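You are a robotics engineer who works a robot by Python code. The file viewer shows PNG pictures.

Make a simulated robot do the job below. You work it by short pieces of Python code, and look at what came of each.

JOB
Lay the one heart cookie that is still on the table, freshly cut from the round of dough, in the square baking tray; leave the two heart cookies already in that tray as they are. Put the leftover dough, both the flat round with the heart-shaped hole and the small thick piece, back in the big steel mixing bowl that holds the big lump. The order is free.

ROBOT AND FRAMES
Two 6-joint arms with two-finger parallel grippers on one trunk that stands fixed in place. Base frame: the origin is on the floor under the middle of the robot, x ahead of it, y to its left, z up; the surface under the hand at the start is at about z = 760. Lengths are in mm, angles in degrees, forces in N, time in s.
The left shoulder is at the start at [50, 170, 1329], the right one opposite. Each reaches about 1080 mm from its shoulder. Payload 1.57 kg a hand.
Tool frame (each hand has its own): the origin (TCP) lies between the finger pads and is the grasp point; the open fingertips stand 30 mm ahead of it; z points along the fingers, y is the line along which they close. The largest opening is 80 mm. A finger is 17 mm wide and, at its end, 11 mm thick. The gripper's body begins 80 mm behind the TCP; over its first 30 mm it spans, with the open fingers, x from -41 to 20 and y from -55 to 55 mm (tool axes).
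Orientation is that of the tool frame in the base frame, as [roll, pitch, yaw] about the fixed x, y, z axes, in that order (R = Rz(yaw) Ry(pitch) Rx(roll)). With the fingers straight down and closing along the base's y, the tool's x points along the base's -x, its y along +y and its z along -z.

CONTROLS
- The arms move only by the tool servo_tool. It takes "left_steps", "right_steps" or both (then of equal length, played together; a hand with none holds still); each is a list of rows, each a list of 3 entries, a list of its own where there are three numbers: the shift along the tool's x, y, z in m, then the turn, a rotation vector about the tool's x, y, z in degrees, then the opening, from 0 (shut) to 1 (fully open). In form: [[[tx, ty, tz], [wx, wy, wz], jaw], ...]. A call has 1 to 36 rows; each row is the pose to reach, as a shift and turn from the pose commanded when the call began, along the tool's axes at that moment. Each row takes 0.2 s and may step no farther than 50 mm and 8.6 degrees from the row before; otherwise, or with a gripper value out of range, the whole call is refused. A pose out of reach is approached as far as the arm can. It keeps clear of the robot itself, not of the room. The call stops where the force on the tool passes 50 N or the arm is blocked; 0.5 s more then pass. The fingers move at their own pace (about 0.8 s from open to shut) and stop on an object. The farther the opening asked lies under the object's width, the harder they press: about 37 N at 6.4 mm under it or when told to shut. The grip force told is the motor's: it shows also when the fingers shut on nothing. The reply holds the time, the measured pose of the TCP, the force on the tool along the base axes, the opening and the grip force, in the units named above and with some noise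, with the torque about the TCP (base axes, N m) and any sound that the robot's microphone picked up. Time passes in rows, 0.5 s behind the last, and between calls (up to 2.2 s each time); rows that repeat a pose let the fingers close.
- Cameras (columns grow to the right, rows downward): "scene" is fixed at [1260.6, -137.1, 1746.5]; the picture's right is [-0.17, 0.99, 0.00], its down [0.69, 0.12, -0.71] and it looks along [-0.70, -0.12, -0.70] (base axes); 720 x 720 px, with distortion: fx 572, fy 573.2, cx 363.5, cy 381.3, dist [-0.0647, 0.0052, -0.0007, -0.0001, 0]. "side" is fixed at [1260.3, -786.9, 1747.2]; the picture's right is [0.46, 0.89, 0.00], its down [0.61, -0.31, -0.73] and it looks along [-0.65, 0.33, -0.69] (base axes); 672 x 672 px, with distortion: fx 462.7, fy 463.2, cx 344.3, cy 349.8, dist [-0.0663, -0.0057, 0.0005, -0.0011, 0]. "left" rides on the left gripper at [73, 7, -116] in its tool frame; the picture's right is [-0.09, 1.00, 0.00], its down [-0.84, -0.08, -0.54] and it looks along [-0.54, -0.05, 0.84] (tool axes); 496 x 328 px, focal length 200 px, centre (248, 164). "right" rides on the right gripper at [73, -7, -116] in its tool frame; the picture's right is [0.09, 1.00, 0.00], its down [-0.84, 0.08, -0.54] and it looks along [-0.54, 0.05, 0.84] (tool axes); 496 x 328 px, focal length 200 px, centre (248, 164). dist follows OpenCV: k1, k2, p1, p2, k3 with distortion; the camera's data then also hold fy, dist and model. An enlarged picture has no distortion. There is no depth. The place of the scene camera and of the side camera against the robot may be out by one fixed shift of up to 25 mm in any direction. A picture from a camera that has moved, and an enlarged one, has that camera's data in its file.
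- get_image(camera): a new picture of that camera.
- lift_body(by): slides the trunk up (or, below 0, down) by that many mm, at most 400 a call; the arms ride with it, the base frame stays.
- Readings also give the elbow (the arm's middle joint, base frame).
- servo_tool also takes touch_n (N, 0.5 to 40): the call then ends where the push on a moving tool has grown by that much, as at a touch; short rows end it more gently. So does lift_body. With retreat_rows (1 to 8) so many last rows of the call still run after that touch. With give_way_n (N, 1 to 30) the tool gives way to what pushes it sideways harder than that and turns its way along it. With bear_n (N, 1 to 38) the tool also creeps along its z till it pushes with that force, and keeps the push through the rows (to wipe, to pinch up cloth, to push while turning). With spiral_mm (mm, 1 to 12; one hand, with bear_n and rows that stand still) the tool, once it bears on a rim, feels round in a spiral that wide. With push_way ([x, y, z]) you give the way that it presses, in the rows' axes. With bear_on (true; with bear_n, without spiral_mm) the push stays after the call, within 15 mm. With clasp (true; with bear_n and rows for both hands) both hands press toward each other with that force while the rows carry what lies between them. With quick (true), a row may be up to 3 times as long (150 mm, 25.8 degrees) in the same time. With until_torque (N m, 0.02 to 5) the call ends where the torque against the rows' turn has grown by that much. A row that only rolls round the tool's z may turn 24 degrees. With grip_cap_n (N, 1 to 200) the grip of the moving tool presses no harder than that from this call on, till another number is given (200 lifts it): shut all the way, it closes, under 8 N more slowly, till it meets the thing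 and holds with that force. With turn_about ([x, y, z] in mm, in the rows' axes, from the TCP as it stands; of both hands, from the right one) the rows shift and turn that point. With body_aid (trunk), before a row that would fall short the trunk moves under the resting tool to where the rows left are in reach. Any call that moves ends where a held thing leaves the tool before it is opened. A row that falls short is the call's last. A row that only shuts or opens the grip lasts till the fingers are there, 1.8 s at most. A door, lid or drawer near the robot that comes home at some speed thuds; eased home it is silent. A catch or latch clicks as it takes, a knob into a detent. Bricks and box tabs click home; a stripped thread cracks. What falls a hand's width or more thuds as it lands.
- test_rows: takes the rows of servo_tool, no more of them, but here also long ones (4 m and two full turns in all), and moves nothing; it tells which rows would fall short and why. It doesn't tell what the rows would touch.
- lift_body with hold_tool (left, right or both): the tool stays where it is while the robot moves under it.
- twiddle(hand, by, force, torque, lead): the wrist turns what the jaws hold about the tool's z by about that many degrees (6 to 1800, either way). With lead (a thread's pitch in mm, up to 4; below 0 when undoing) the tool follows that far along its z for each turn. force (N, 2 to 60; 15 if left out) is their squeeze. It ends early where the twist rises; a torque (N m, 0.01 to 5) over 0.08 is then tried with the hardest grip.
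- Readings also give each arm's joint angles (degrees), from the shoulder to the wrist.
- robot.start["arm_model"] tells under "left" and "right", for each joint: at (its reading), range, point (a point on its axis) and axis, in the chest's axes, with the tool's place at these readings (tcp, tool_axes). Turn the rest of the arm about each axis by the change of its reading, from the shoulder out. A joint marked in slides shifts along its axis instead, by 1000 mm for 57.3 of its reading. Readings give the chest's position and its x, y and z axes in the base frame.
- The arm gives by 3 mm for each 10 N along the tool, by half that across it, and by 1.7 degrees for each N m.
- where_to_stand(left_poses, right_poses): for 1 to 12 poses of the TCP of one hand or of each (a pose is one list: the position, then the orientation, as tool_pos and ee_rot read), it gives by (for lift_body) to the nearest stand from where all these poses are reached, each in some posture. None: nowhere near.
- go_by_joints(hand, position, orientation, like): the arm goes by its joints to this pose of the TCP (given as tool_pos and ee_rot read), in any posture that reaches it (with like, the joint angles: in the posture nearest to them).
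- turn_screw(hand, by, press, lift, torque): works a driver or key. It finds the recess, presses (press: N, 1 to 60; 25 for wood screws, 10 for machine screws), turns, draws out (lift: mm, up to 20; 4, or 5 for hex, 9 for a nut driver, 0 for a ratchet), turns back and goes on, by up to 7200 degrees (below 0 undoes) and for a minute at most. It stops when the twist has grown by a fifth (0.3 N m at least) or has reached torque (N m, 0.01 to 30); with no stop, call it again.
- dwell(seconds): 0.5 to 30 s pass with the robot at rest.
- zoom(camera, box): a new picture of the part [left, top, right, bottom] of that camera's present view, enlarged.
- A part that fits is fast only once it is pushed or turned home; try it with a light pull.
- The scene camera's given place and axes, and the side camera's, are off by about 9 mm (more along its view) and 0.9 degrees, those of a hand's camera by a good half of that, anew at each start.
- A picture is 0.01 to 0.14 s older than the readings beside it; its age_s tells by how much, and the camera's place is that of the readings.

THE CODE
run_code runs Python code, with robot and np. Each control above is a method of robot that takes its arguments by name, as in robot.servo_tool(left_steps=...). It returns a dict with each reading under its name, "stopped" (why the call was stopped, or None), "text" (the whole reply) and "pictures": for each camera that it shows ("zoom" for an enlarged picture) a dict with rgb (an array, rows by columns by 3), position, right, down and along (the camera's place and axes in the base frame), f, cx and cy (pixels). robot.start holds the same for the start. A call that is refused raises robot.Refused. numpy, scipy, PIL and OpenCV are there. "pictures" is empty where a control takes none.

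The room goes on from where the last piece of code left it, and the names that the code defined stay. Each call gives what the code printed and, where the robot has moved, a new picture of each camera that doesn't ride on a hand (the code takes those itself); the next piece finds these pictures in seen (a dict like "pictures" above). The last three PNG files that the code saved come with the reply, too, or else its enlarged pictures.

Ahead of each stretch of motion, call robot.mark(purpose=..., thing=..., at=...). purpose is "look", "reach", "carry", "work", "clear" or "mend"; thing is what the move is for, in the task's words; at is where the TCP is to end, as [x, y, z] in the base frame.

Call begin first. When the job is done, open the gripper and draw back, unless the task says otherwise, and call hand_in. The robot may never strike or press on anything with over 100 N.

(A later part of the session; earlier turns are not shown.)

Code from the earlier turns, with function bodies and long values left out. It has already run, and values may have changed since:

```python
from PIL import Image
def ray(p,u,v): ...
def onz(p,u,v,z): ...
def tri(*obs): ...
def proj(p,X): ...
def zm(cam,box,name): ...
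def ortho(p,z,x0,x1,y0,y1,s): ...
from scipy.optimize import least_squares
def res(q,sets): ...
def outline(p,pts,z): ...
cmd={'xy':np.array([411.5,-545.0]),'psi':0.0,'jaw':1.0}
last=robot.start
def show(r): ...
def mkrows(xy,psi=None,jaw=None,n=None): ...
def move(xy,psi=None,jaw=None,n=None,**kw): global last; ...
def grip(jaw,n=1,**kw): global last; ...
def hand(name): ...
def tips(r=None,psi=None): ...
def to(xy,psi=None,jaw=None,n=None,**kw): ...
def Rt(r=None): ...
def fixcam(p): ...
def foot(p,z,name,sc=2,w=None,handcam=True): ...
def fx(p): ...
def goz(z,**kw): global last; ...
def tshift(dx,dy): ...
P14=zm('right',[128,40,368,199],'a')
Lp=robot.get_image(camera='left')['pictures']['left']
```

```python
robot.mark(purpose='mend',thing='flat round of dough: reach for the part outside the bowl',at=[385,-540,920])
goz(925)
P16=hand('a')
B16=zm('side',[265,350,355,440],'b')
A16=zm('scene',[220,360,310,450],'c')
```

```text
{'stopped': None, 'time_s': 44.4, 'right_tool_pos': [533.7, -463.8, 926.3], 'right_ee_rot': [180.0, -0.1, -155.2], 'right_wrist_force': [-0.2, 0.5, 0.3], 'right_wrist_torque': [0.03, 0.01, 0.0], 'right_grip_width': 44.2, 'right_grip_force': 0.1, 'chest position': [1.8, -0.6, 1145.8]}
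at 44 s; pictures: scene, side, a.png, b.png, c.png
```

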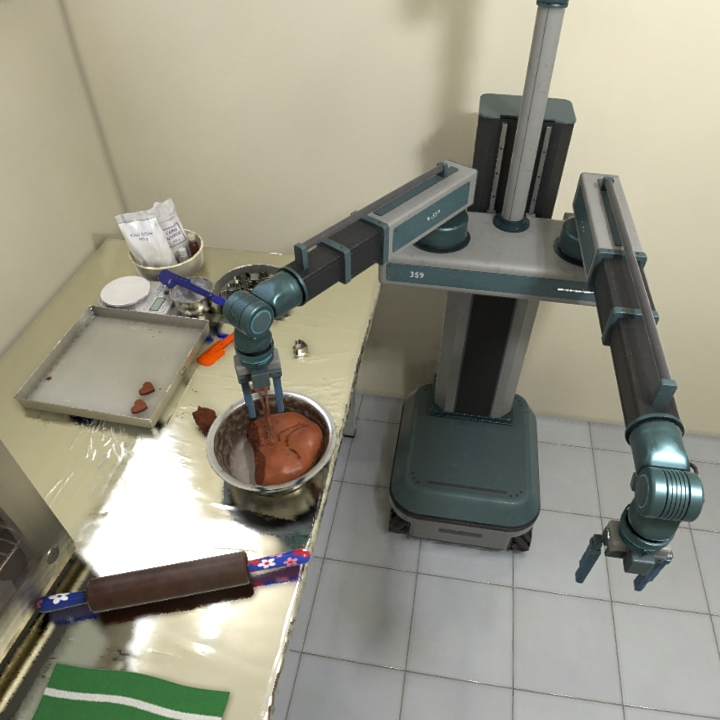

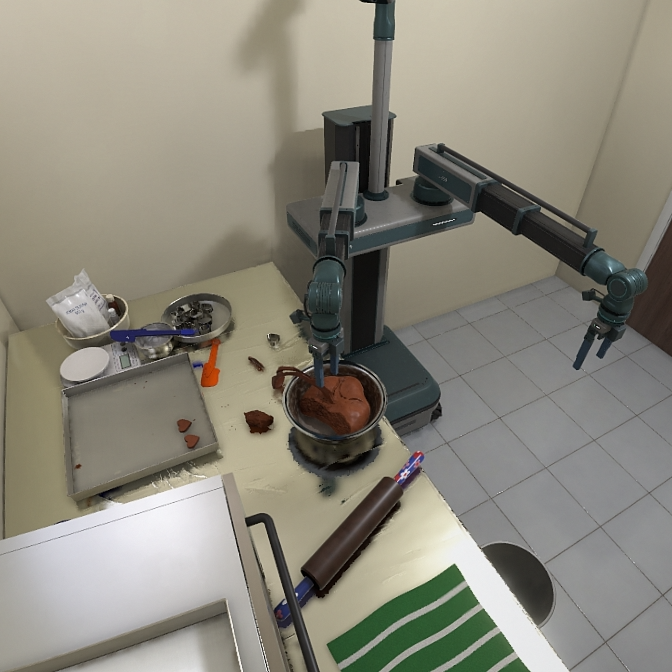

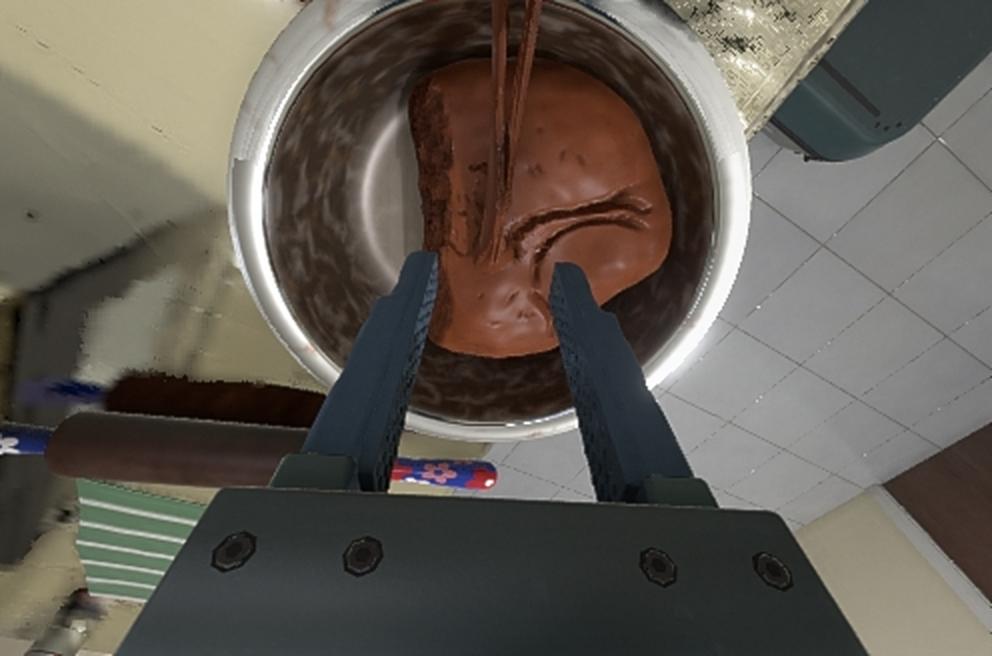

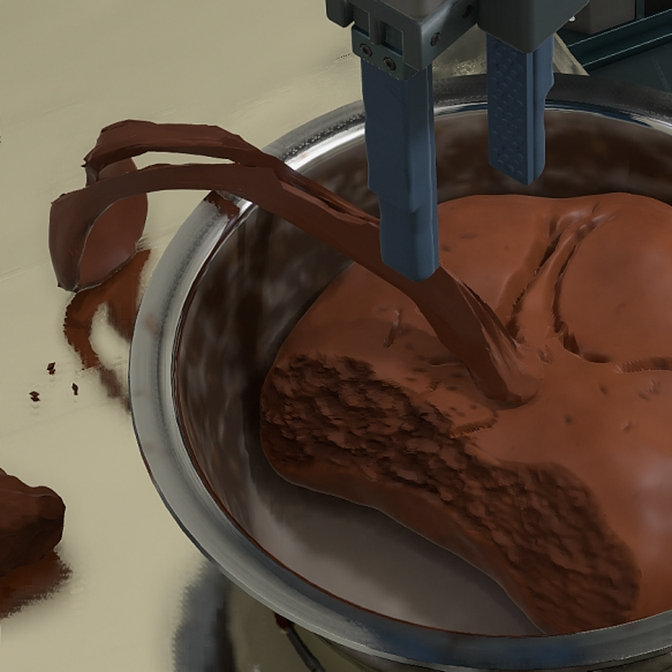

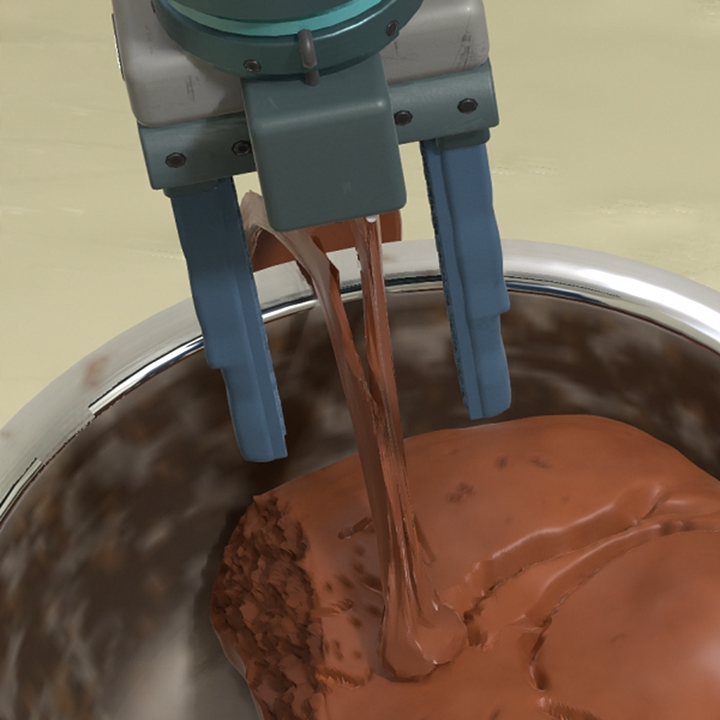

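```python
b1=onz(fx(B16),75,290,760);b2=onz(fx(B16),135,255,760);print(b1,b2)
print(tri((fx(B16),52,200),(fx(A16),247,192)))
c=(b1+b2)[:2]/2
move(c,25,1.0)
P17=hand('a')
P17z=zm('right',[178,40,318,133],'c');foot(P17z,790,'c')
B17=zm('side',[255,340,325,410],'b')
```

```text
[ 390.5 -559.8  760. ] [ 384.1 -532.5  760. ]
(array([ 381.1, -560.8,  802.3]), [0.1, 0.1])
{'stopped': None, 'time_s': 46.1, 'right_tool_pos': [387.6, -546.0, 925.6], 'right_ee_rot': [179.9, 0.2, -155.2], 'right_wrist_force': [0.2, 0.1, 0.3], 'right_wrist_torque': [-0.02, 0.01, -0.06], 'right_grip_width': 80.0, 'right_grip_force': 0.1, 'chest position': [1.4, -0.7, 1145.9]}
at 46 s; pictures: scene, side, a.png, c.png, b.png
```

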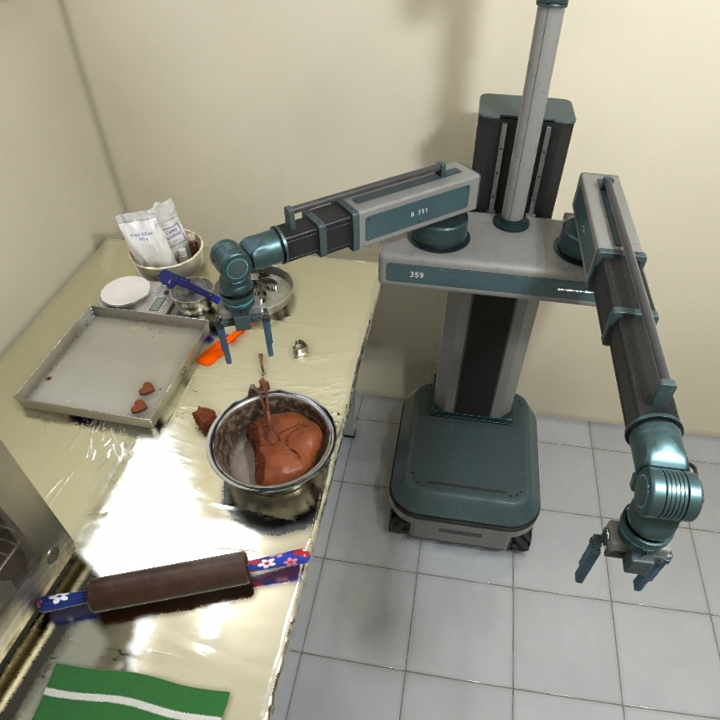

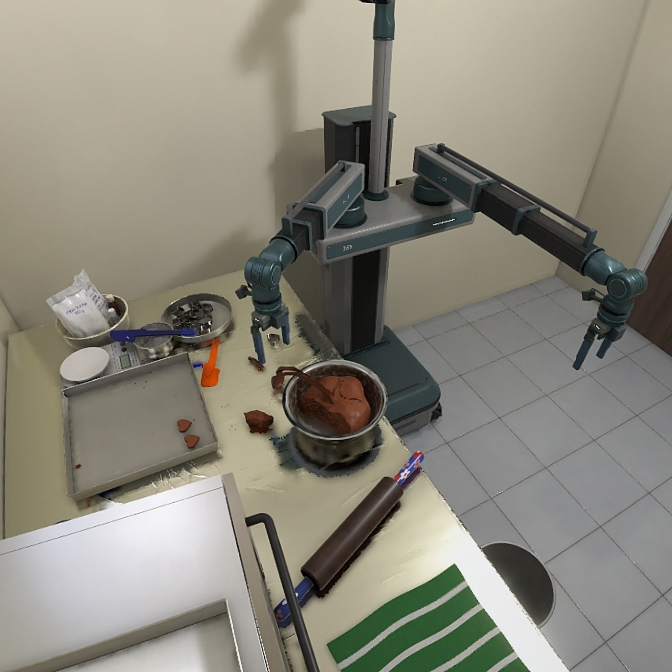

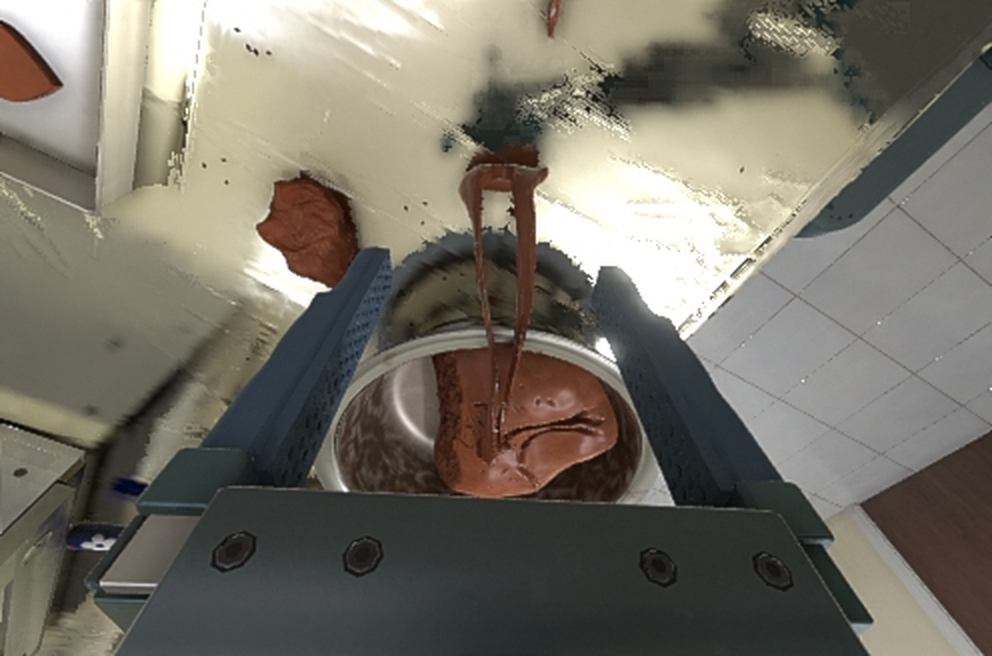

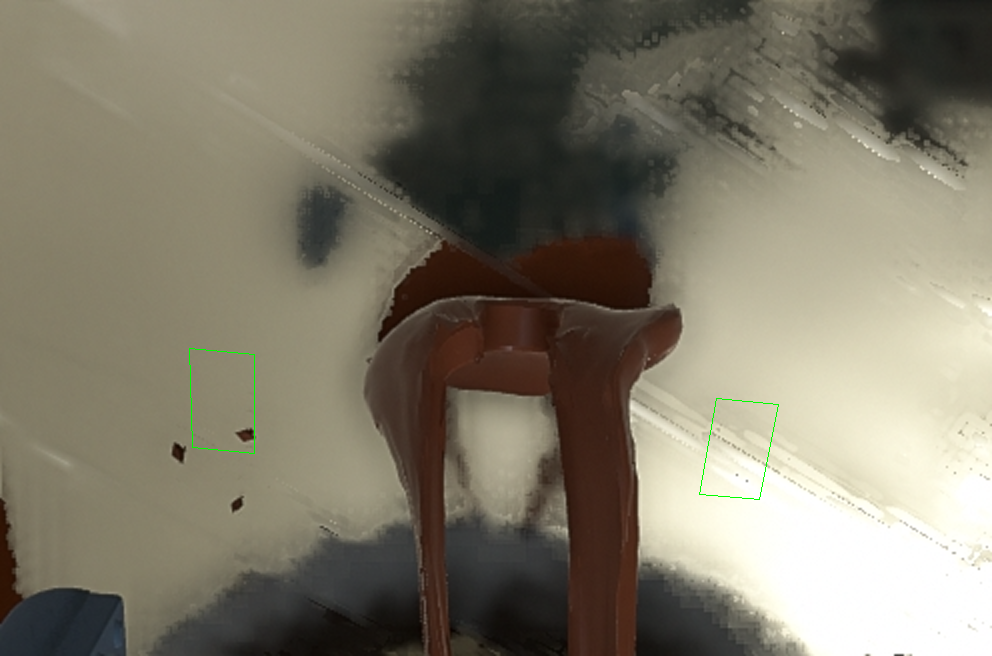

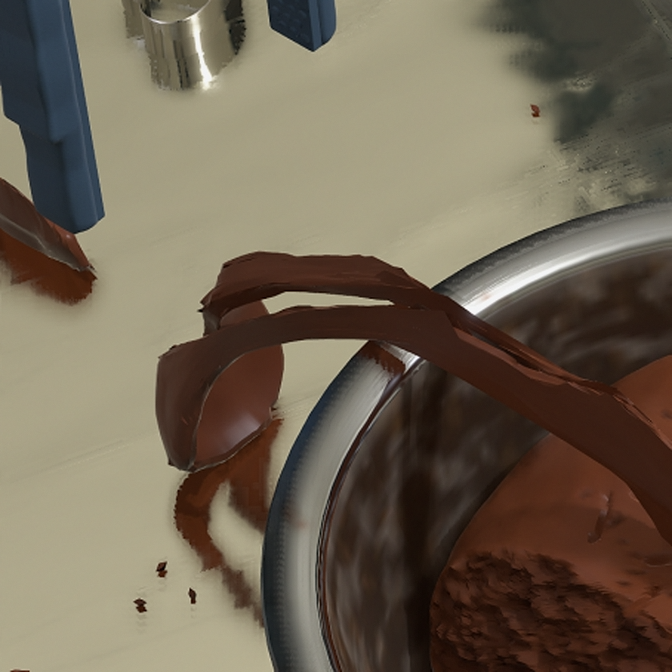

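```python
robot.mark(purpose='mend',thing='flat round of dough: grip the part outside the bowl',at=[378,-544,793])
move(tshift(8,6),jaw=0.92,n=2)
goz(793)
P18=hand('a')
grip(24/80,n=1,grip_cap_n=10)
P19=hand('b')
B19=zm('side',[255,340,325,410],'c')
```

```text
{'stopped': None, 'time_s': 47.1, 'right_tool_pos': [377.8, -544.6, 925.3], 'right_ee_rot': [179.9, 0.1, -155.2], 'right_wrist_force': [0.0, -0.1, -0.1], 'right_wrist_torque': [0.02, 0.01, -0.02], 'right_grip_width': 74.2, 'right_grip_force': 0.0, 'chest position': [1.4, -0.7, 1145.9]}
{'stopped': None, 'time_s': 49.2, 'right_tool_pos': [377.5, -543.9, 793.9], 'right_ee_rot': [179.9, 0.1, -155.2], 'right_wrist_force': [0.2, -0.2, 0.9], 'right_wrist_torque': [0.01, 0.02, 0.01], 'right_grip_width': 74.2, 'right_grip_force': 0.0, 'chest position': [2.0, -1.1, 1013.7]}
{'stopped': None, 'time_s': 52.9, 'right_tool_pos': [377.3, -543.0, 793.8], 'right_ee_rot': [-179.8, 0.2, -155.2], 'right_wrist_force': [0.5, -1.0, 0.2], 'right_wrist_torque': [-0.02, 0.03, 0.0], 'right_grip_width': 23.9, 'right_grip_force': 0.5, 'chest position': [1.9, -1.0, 1013.6]}
at 53 s; pictures: scene, side, a.png, b.png, c.png
```

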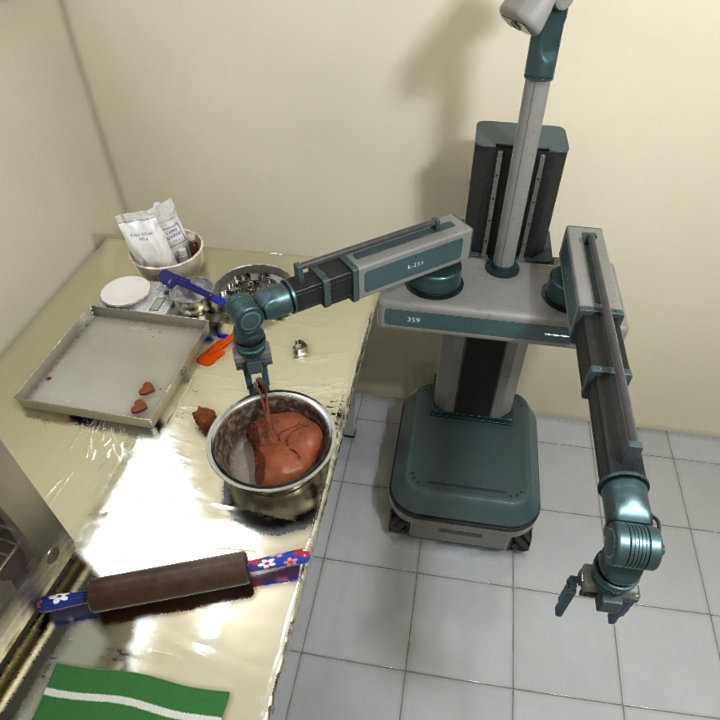

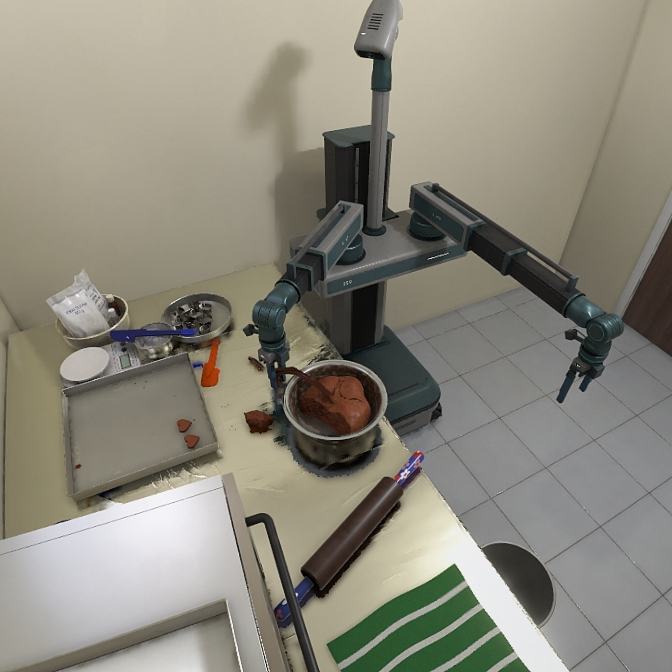

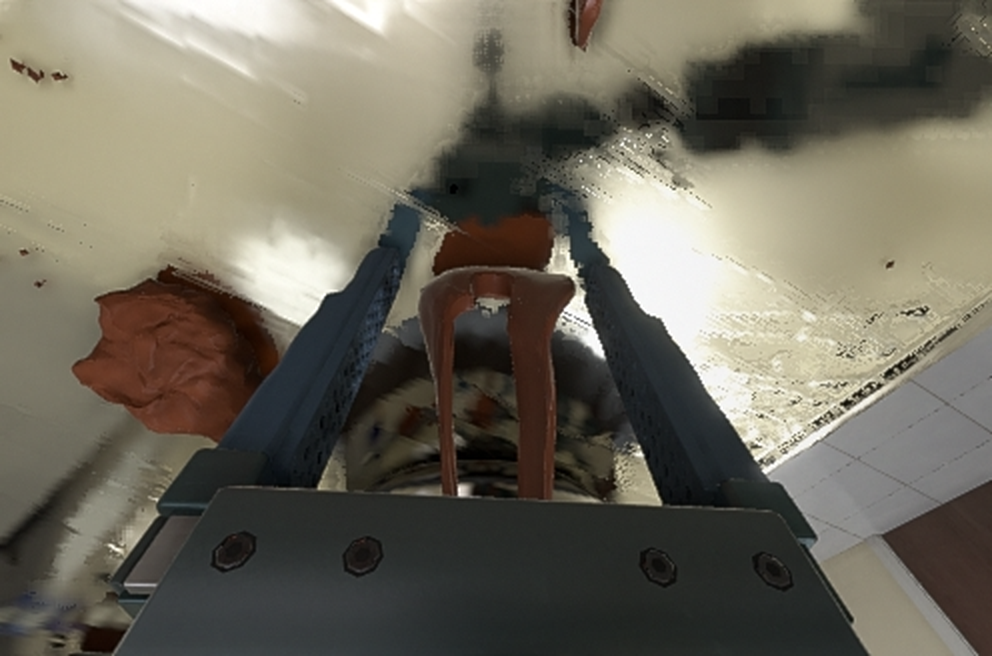

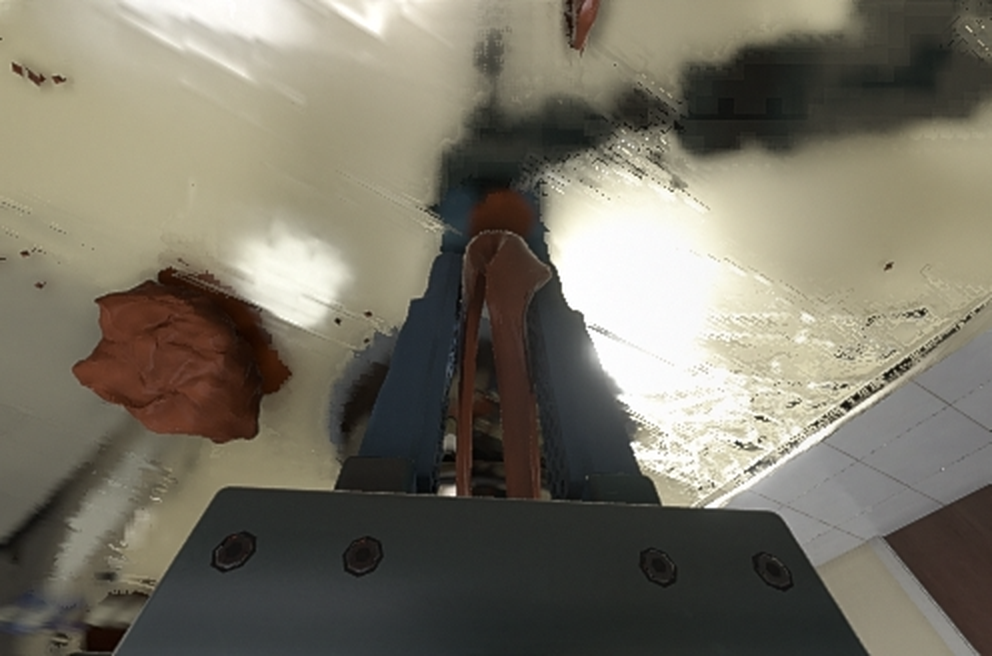

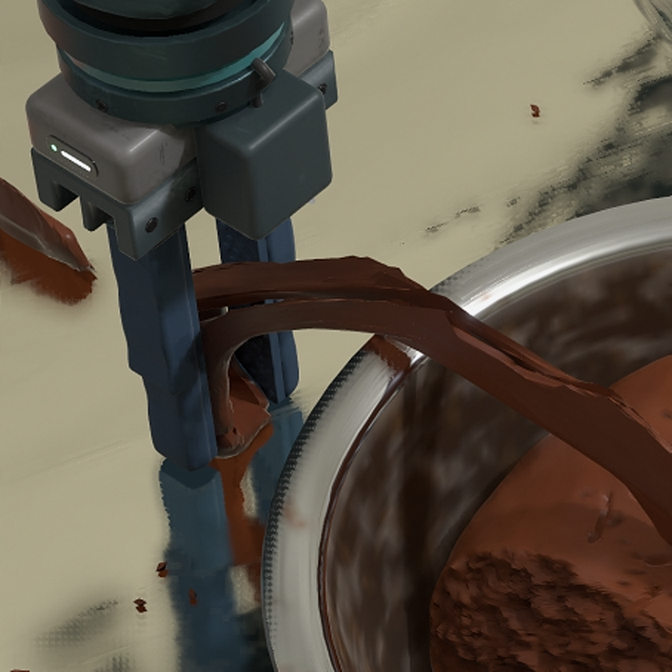

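```python
grip(15/80,n=1)
robot.mark(purpose='carry',thing='flat round of dough to the big steel mixing bowl',at=[520,-520,830])
goz(825,touch_n=10)
P20=hand('b')
B20=zm('side',[255,340,325,410],'c')
```

```text
{'stopped': None, 'time_s': 58.1, 'right_tool_pos': [377.7, -542.8, 793.8], 'right_ee_rot': [-180.0, 0.1, -154.9], 'right_wrist_force': [-0.2, 1.2, 0.5], 'right_wrist_torque': [-0.01, -0.02, 0.05], 'right_grip_width': 15.4, 'right_grip_force': 0.1, 'chest position': [2.0, -1.1, 1013.6]}
{'stopped': None, 'time_s': 60.9, 'right_tool_pos': [377.5, -544.3, 825.0], 'right_ee_rot': [179.9, 0.1, -154.9], 'right_wrist_force': [0.1, -0.8, -0.1], 'right_wrist_torque': [0.0, 0.0, -0.01], 'right_grip_width': 15.5, 'right_grip_force': 0.4, 'chest position': [0.5, -1.0, 1047.5]}
at 61 s; pictures: scene, side, b.png, c.png
```

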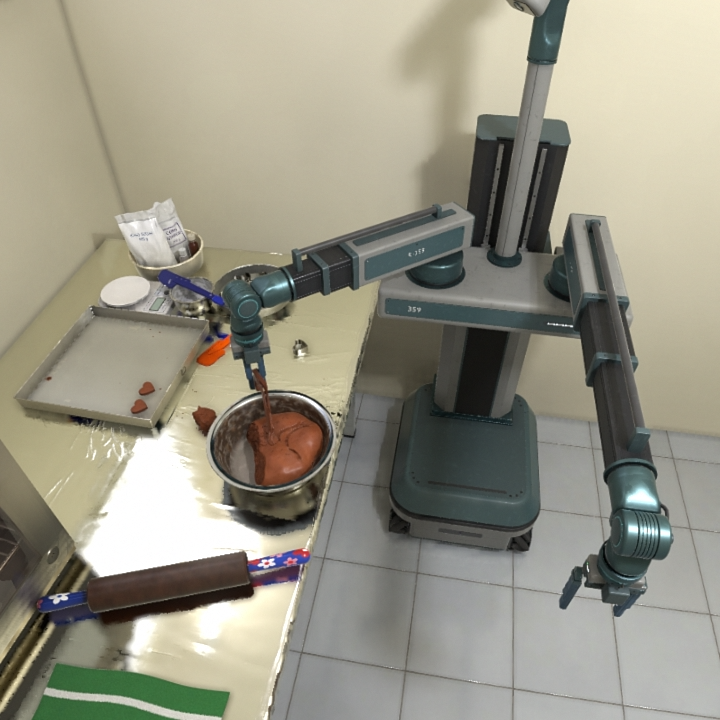

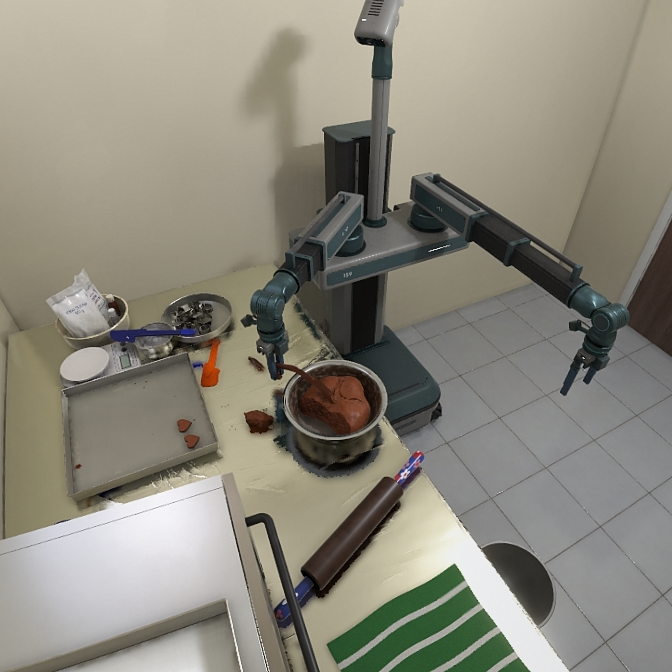

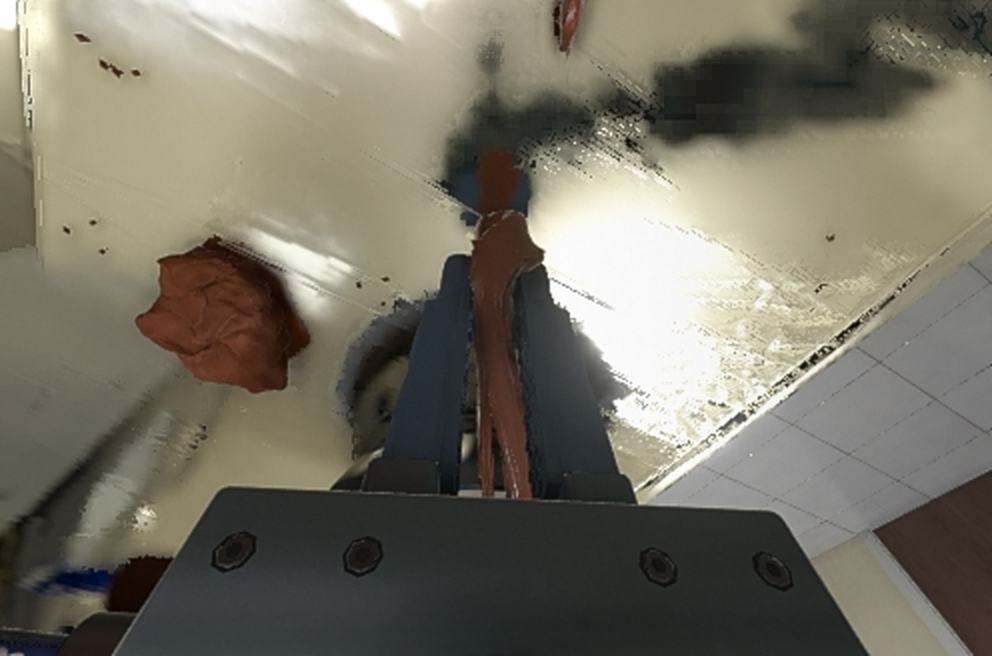

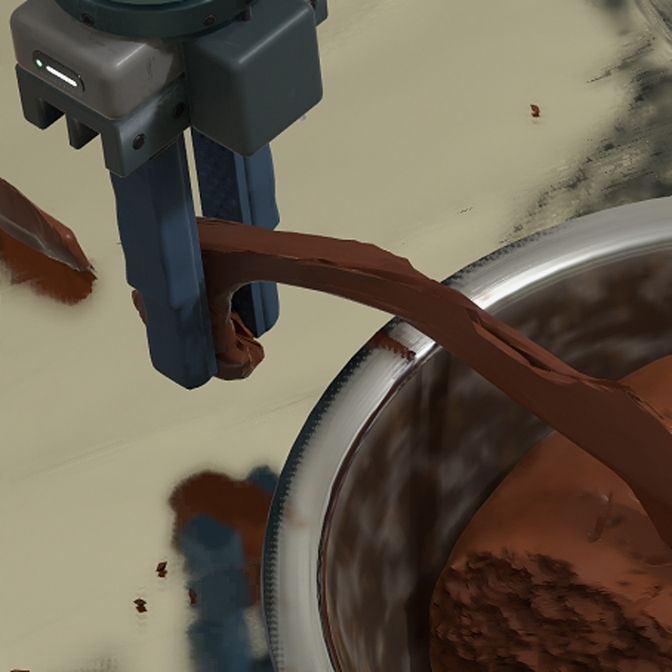

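```python
goz(892,touch_n=10)
B21=zm('side',[255,320,365,430],'a')
move([505,-515],n=14)
P21=hand('b')
B22=zm('side',[270,335,390,455],'c')
```

```text
{'stopped': None, 'time_s': 65.6, 'right_tool_pos': [376.5, -544.1, 892.6], 'right_ee_rot': [-180.0, 0.1, -154.9], 'right_wrist_force': [1.1, -0.3, -0.2], 'right_wrist_torque': [0.04, -0.01, 0.0], 'right_grip_width': 15.5, 'right_grip_force': 0.1, 'chest position': [0.7, -0.9, 1113.3]}
{'stopped': None, 'time_s': 68.7, 'right_tool_pos': [504.9, -514.8, 893.3], 'right_ee_rot': [-180.0, 0.1, -154.8], 'right_wrist_force': [-0.3, 0.0, -0.2], 'right_wrist_torque': [0.05, -0.01, -0.02], 'right_grip_width': 15.5, 'right_grip_force': 0.4, 'chest position': [0.9, -0.9, 1113.6]}
at 69 s; pictures: scene, side, a.png, b.png, c.png
```

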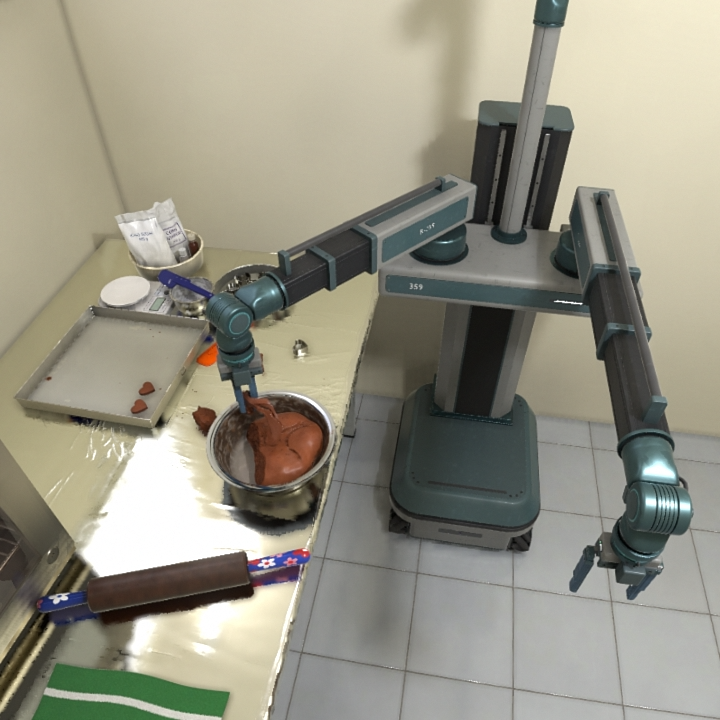

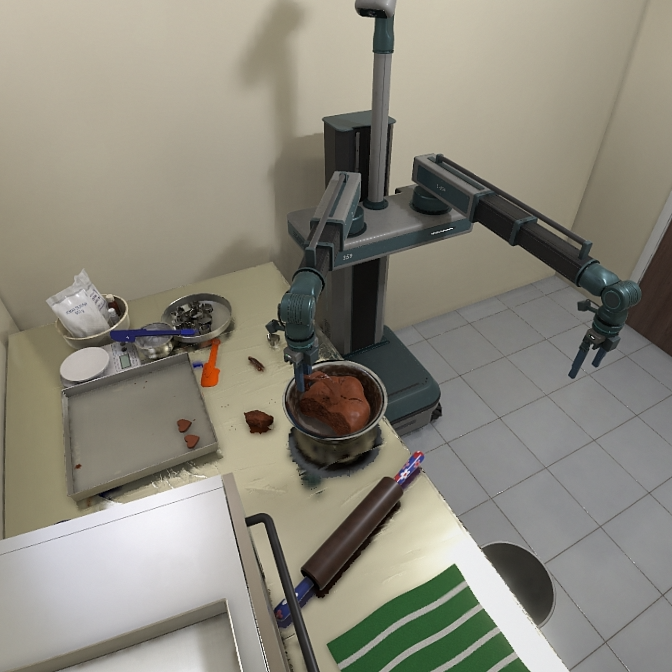

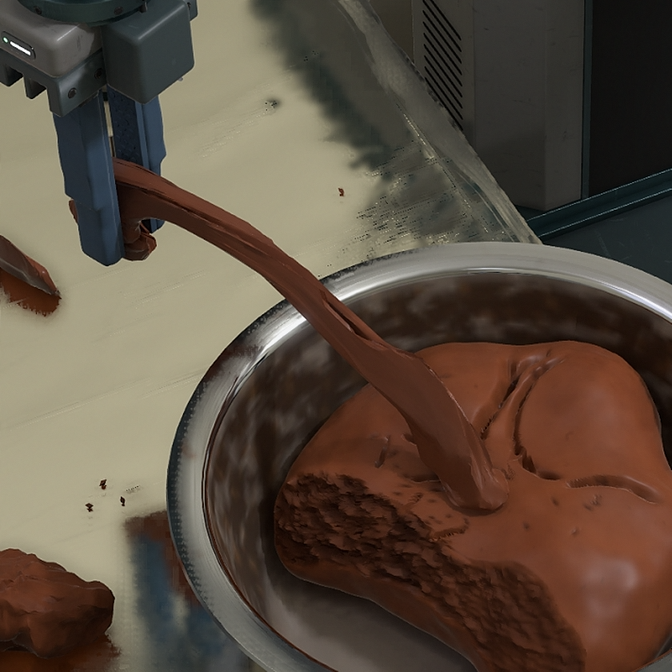

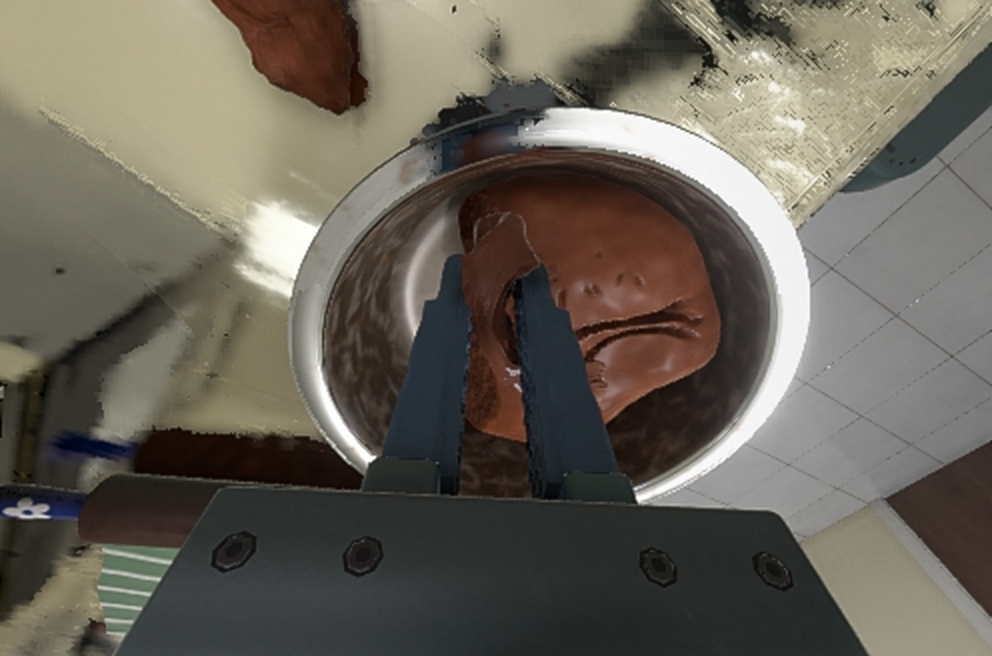

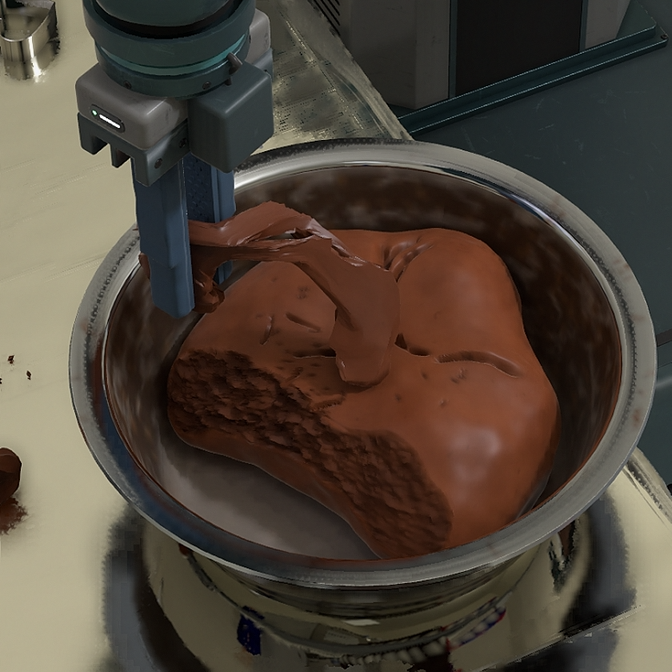

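```python
q=fixcam(P16)
pts=[(228,170),(250,80),(290,15),(260,305),(330,385),(500,441),(660,385),(735,270),(751,170),(720,65)]
s=least_squares(lambda q4:[np.hypot(*(onz(q,u/2,v/2,843)[:2]-q4[:2]))-q4[2] for u,v in pts],[560,-450,134]);print(s.x)
bc=s.x[:2]
for n,(u,v,z) in {'inner rim':(263,190,843),'floor arc':(363,200,764),'floor arc2':(375,255,764),'lump foot1':(408,105,775),'lump foot2':(418,200,770),'lump foot3':(420,255,770),'top edge1':(445,110,812),'top edge2':(447,230,815)}.items():
    X=onz(q,u/2,v/2,z);print(n,X,np.hypot(*(X[:2]-bc)).round(1))
Image.fromarray(np.hstack([ortho(fixcam(P14),775,420,700,-600,-320,2),ortho(fixcam(P14),815,420,700,-600,-320,2)])).save('a.png')
A22=zm('scene',[210,370,320,480],'b')
```

```text
[ 556.3 -454.3  134. ]
inner rim [ 574.4 -571.   843. ] 118.1
floor arc [ 586.  -539.2  764. ] 89.9
floor arc2 [ 619.9 -517.7  764. ] 89.8
lump foot1 [ 516.2 -533.7  775. ] 88.9
lump foot2 [ 565.2 -506.4  770. ] 52.8
lump foot3 [ 600.5 -489.1  770. ] 56.3
top edge1 [ 503.3 -511.6  812. ] 78.0
top edge2 [ 557.8 -483.3  815. ] 29.0
at 69 s; pictures: a.png, b.png
```

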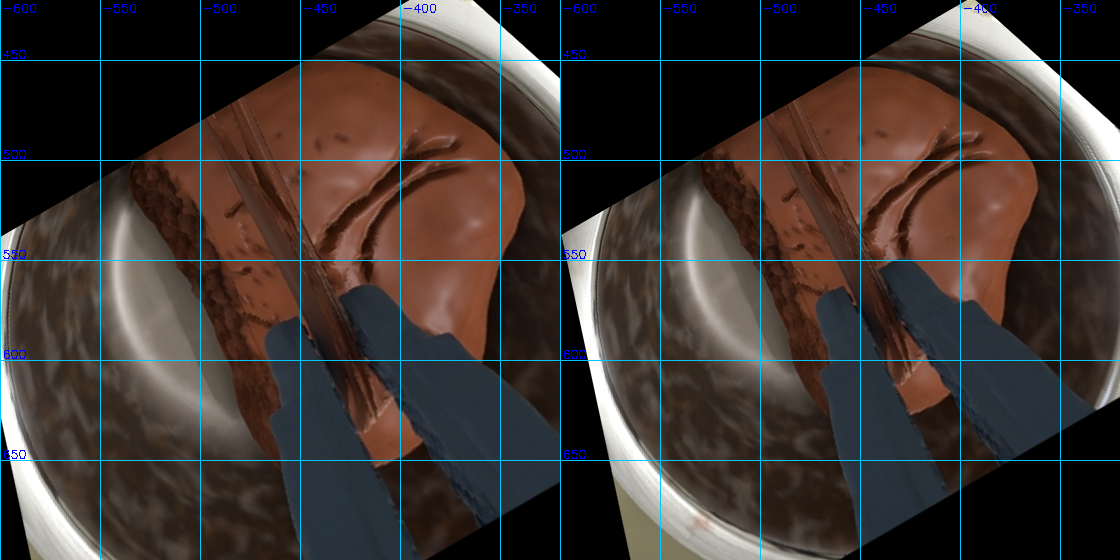

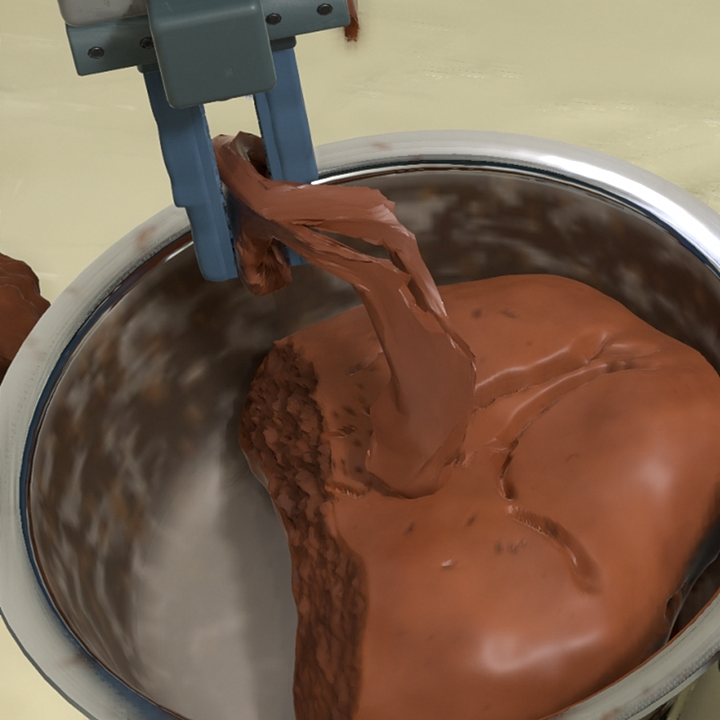

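```python
robot.mark(purpose='carry',thing='flat round of dough to the big steel mixing bowl',at=[541,-535,815])
move([541,-535],n=5)
goz(815,touch_n=3)
P23=hand('a')
B23=zm('side',[270,335,390,455],'b')
A23=zm('scene',[210,380,320,490],'c')
```

```text
{'stopped': None, 'time_s': 70.1, 'right_tool_pos': [540.8, -535.3, 893.0], 'right_ee_rot': [179.9, 0.1, -154.9], 'right_wrist_force': [0.2, 0.2, -0.6], 'right_wrist_torque': [0.0, 0.02, 0.03], 'right_grip_width': 15.5, 'right_grip_force': 0.0, 'chest position': [1.0, -0.9, 1113.6]}
{'stopped': 'the force on the tool changed by as much as was asked; the commanded pose is now the measured one', 'time_s': 74.6, 'right_tool_pos': [541.1, -533.9, 827.9], 'right_ee_rot': [-180.0, 0.1, -154.9], 'right_wrist_force': [-1.3, 0.7, -0.1], 'right_wrist_torque': [-0.02, -0.02, 0.02], 'right_grip_width': 15.5, 'right_grip_force': 0.2, 'chest position': [0.9, -1.7, 1049.6]}
at 75 s; pictures: scene, side, a.png, b.png, c.png
```

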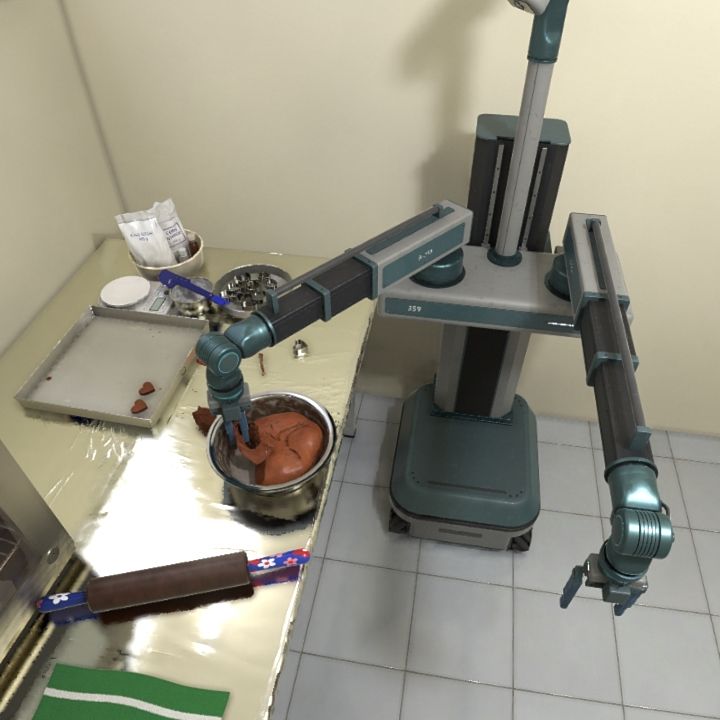

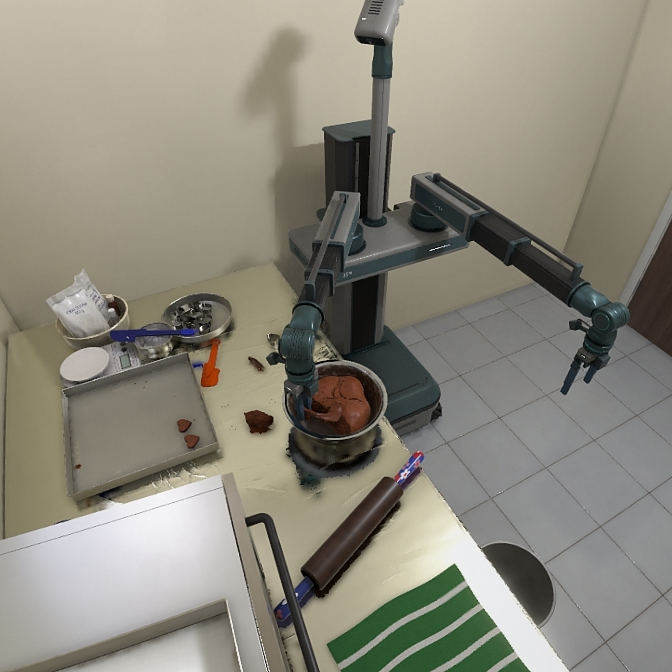

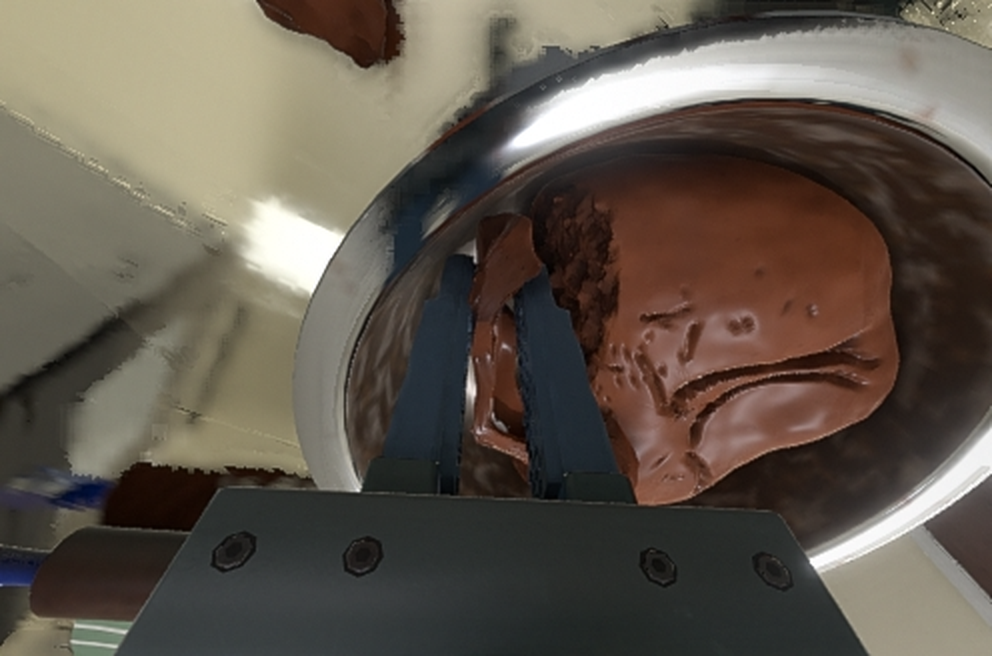

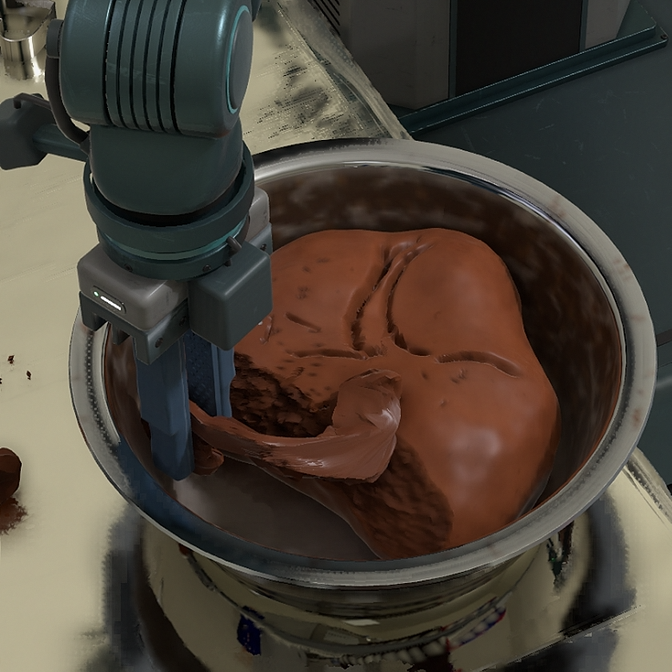

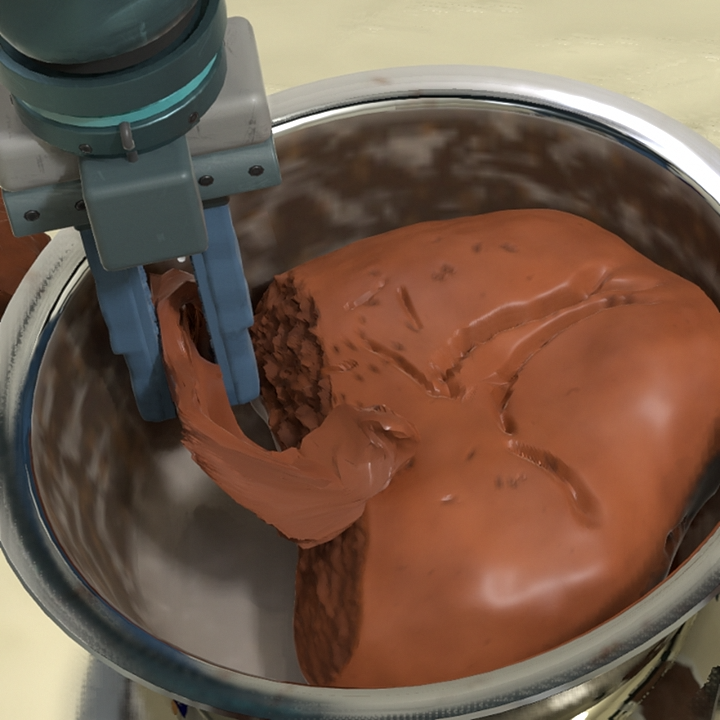

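```python
cmd['xy']=np.array(last['right_tool_pos'][:2]);cmd['psi']=25.1
robot.mark(purpose='clear',thing='flat round of dough, let go in the bowl',at=[540,-531,900])
move(tshift(0,3),jaw=33/80,n=2,grip_cap_n=200)
goz(900)
P24=hand('a')
B24=zm('side',[270,335,390,455],'b')
A24=zm('scene',[200,380,320,500],'c')
```

```text
{'stopped': None, 'time_s': 75.5, 'right_tool_pos': [540.0, -532.0, 828.1], 'right_ee_rot': [179.7, 0.2, -154.9], 'right_wrist_force': [-0.1, 1.8, -1.4], 'right_wrist_torque': [0.09, 0.01, 0.0], 'right_grip_width': 31.9, 'right_grip_force': 0.2, 'chest position': [0.8, -1.6, 1049.6]}
{'stopped': None, 'time_s': 77.0, 'right_tool_pos': [539.4, -531.7, 900.2], 'right_ee_rot': [179.8, 0.0, -154.9], 'right_wrist_force': [-0.4, -0.9, 0.0], 'right_wrist_torque': [0.0, 0.01, 0.02], 'right_grip_width': 33.0, 'right_grip_force': 0.0, 'chest position': [1.2, -0.9, 1120.8]}
at 77 s; pictures: scene, side, a.png, b.png, c.png
```

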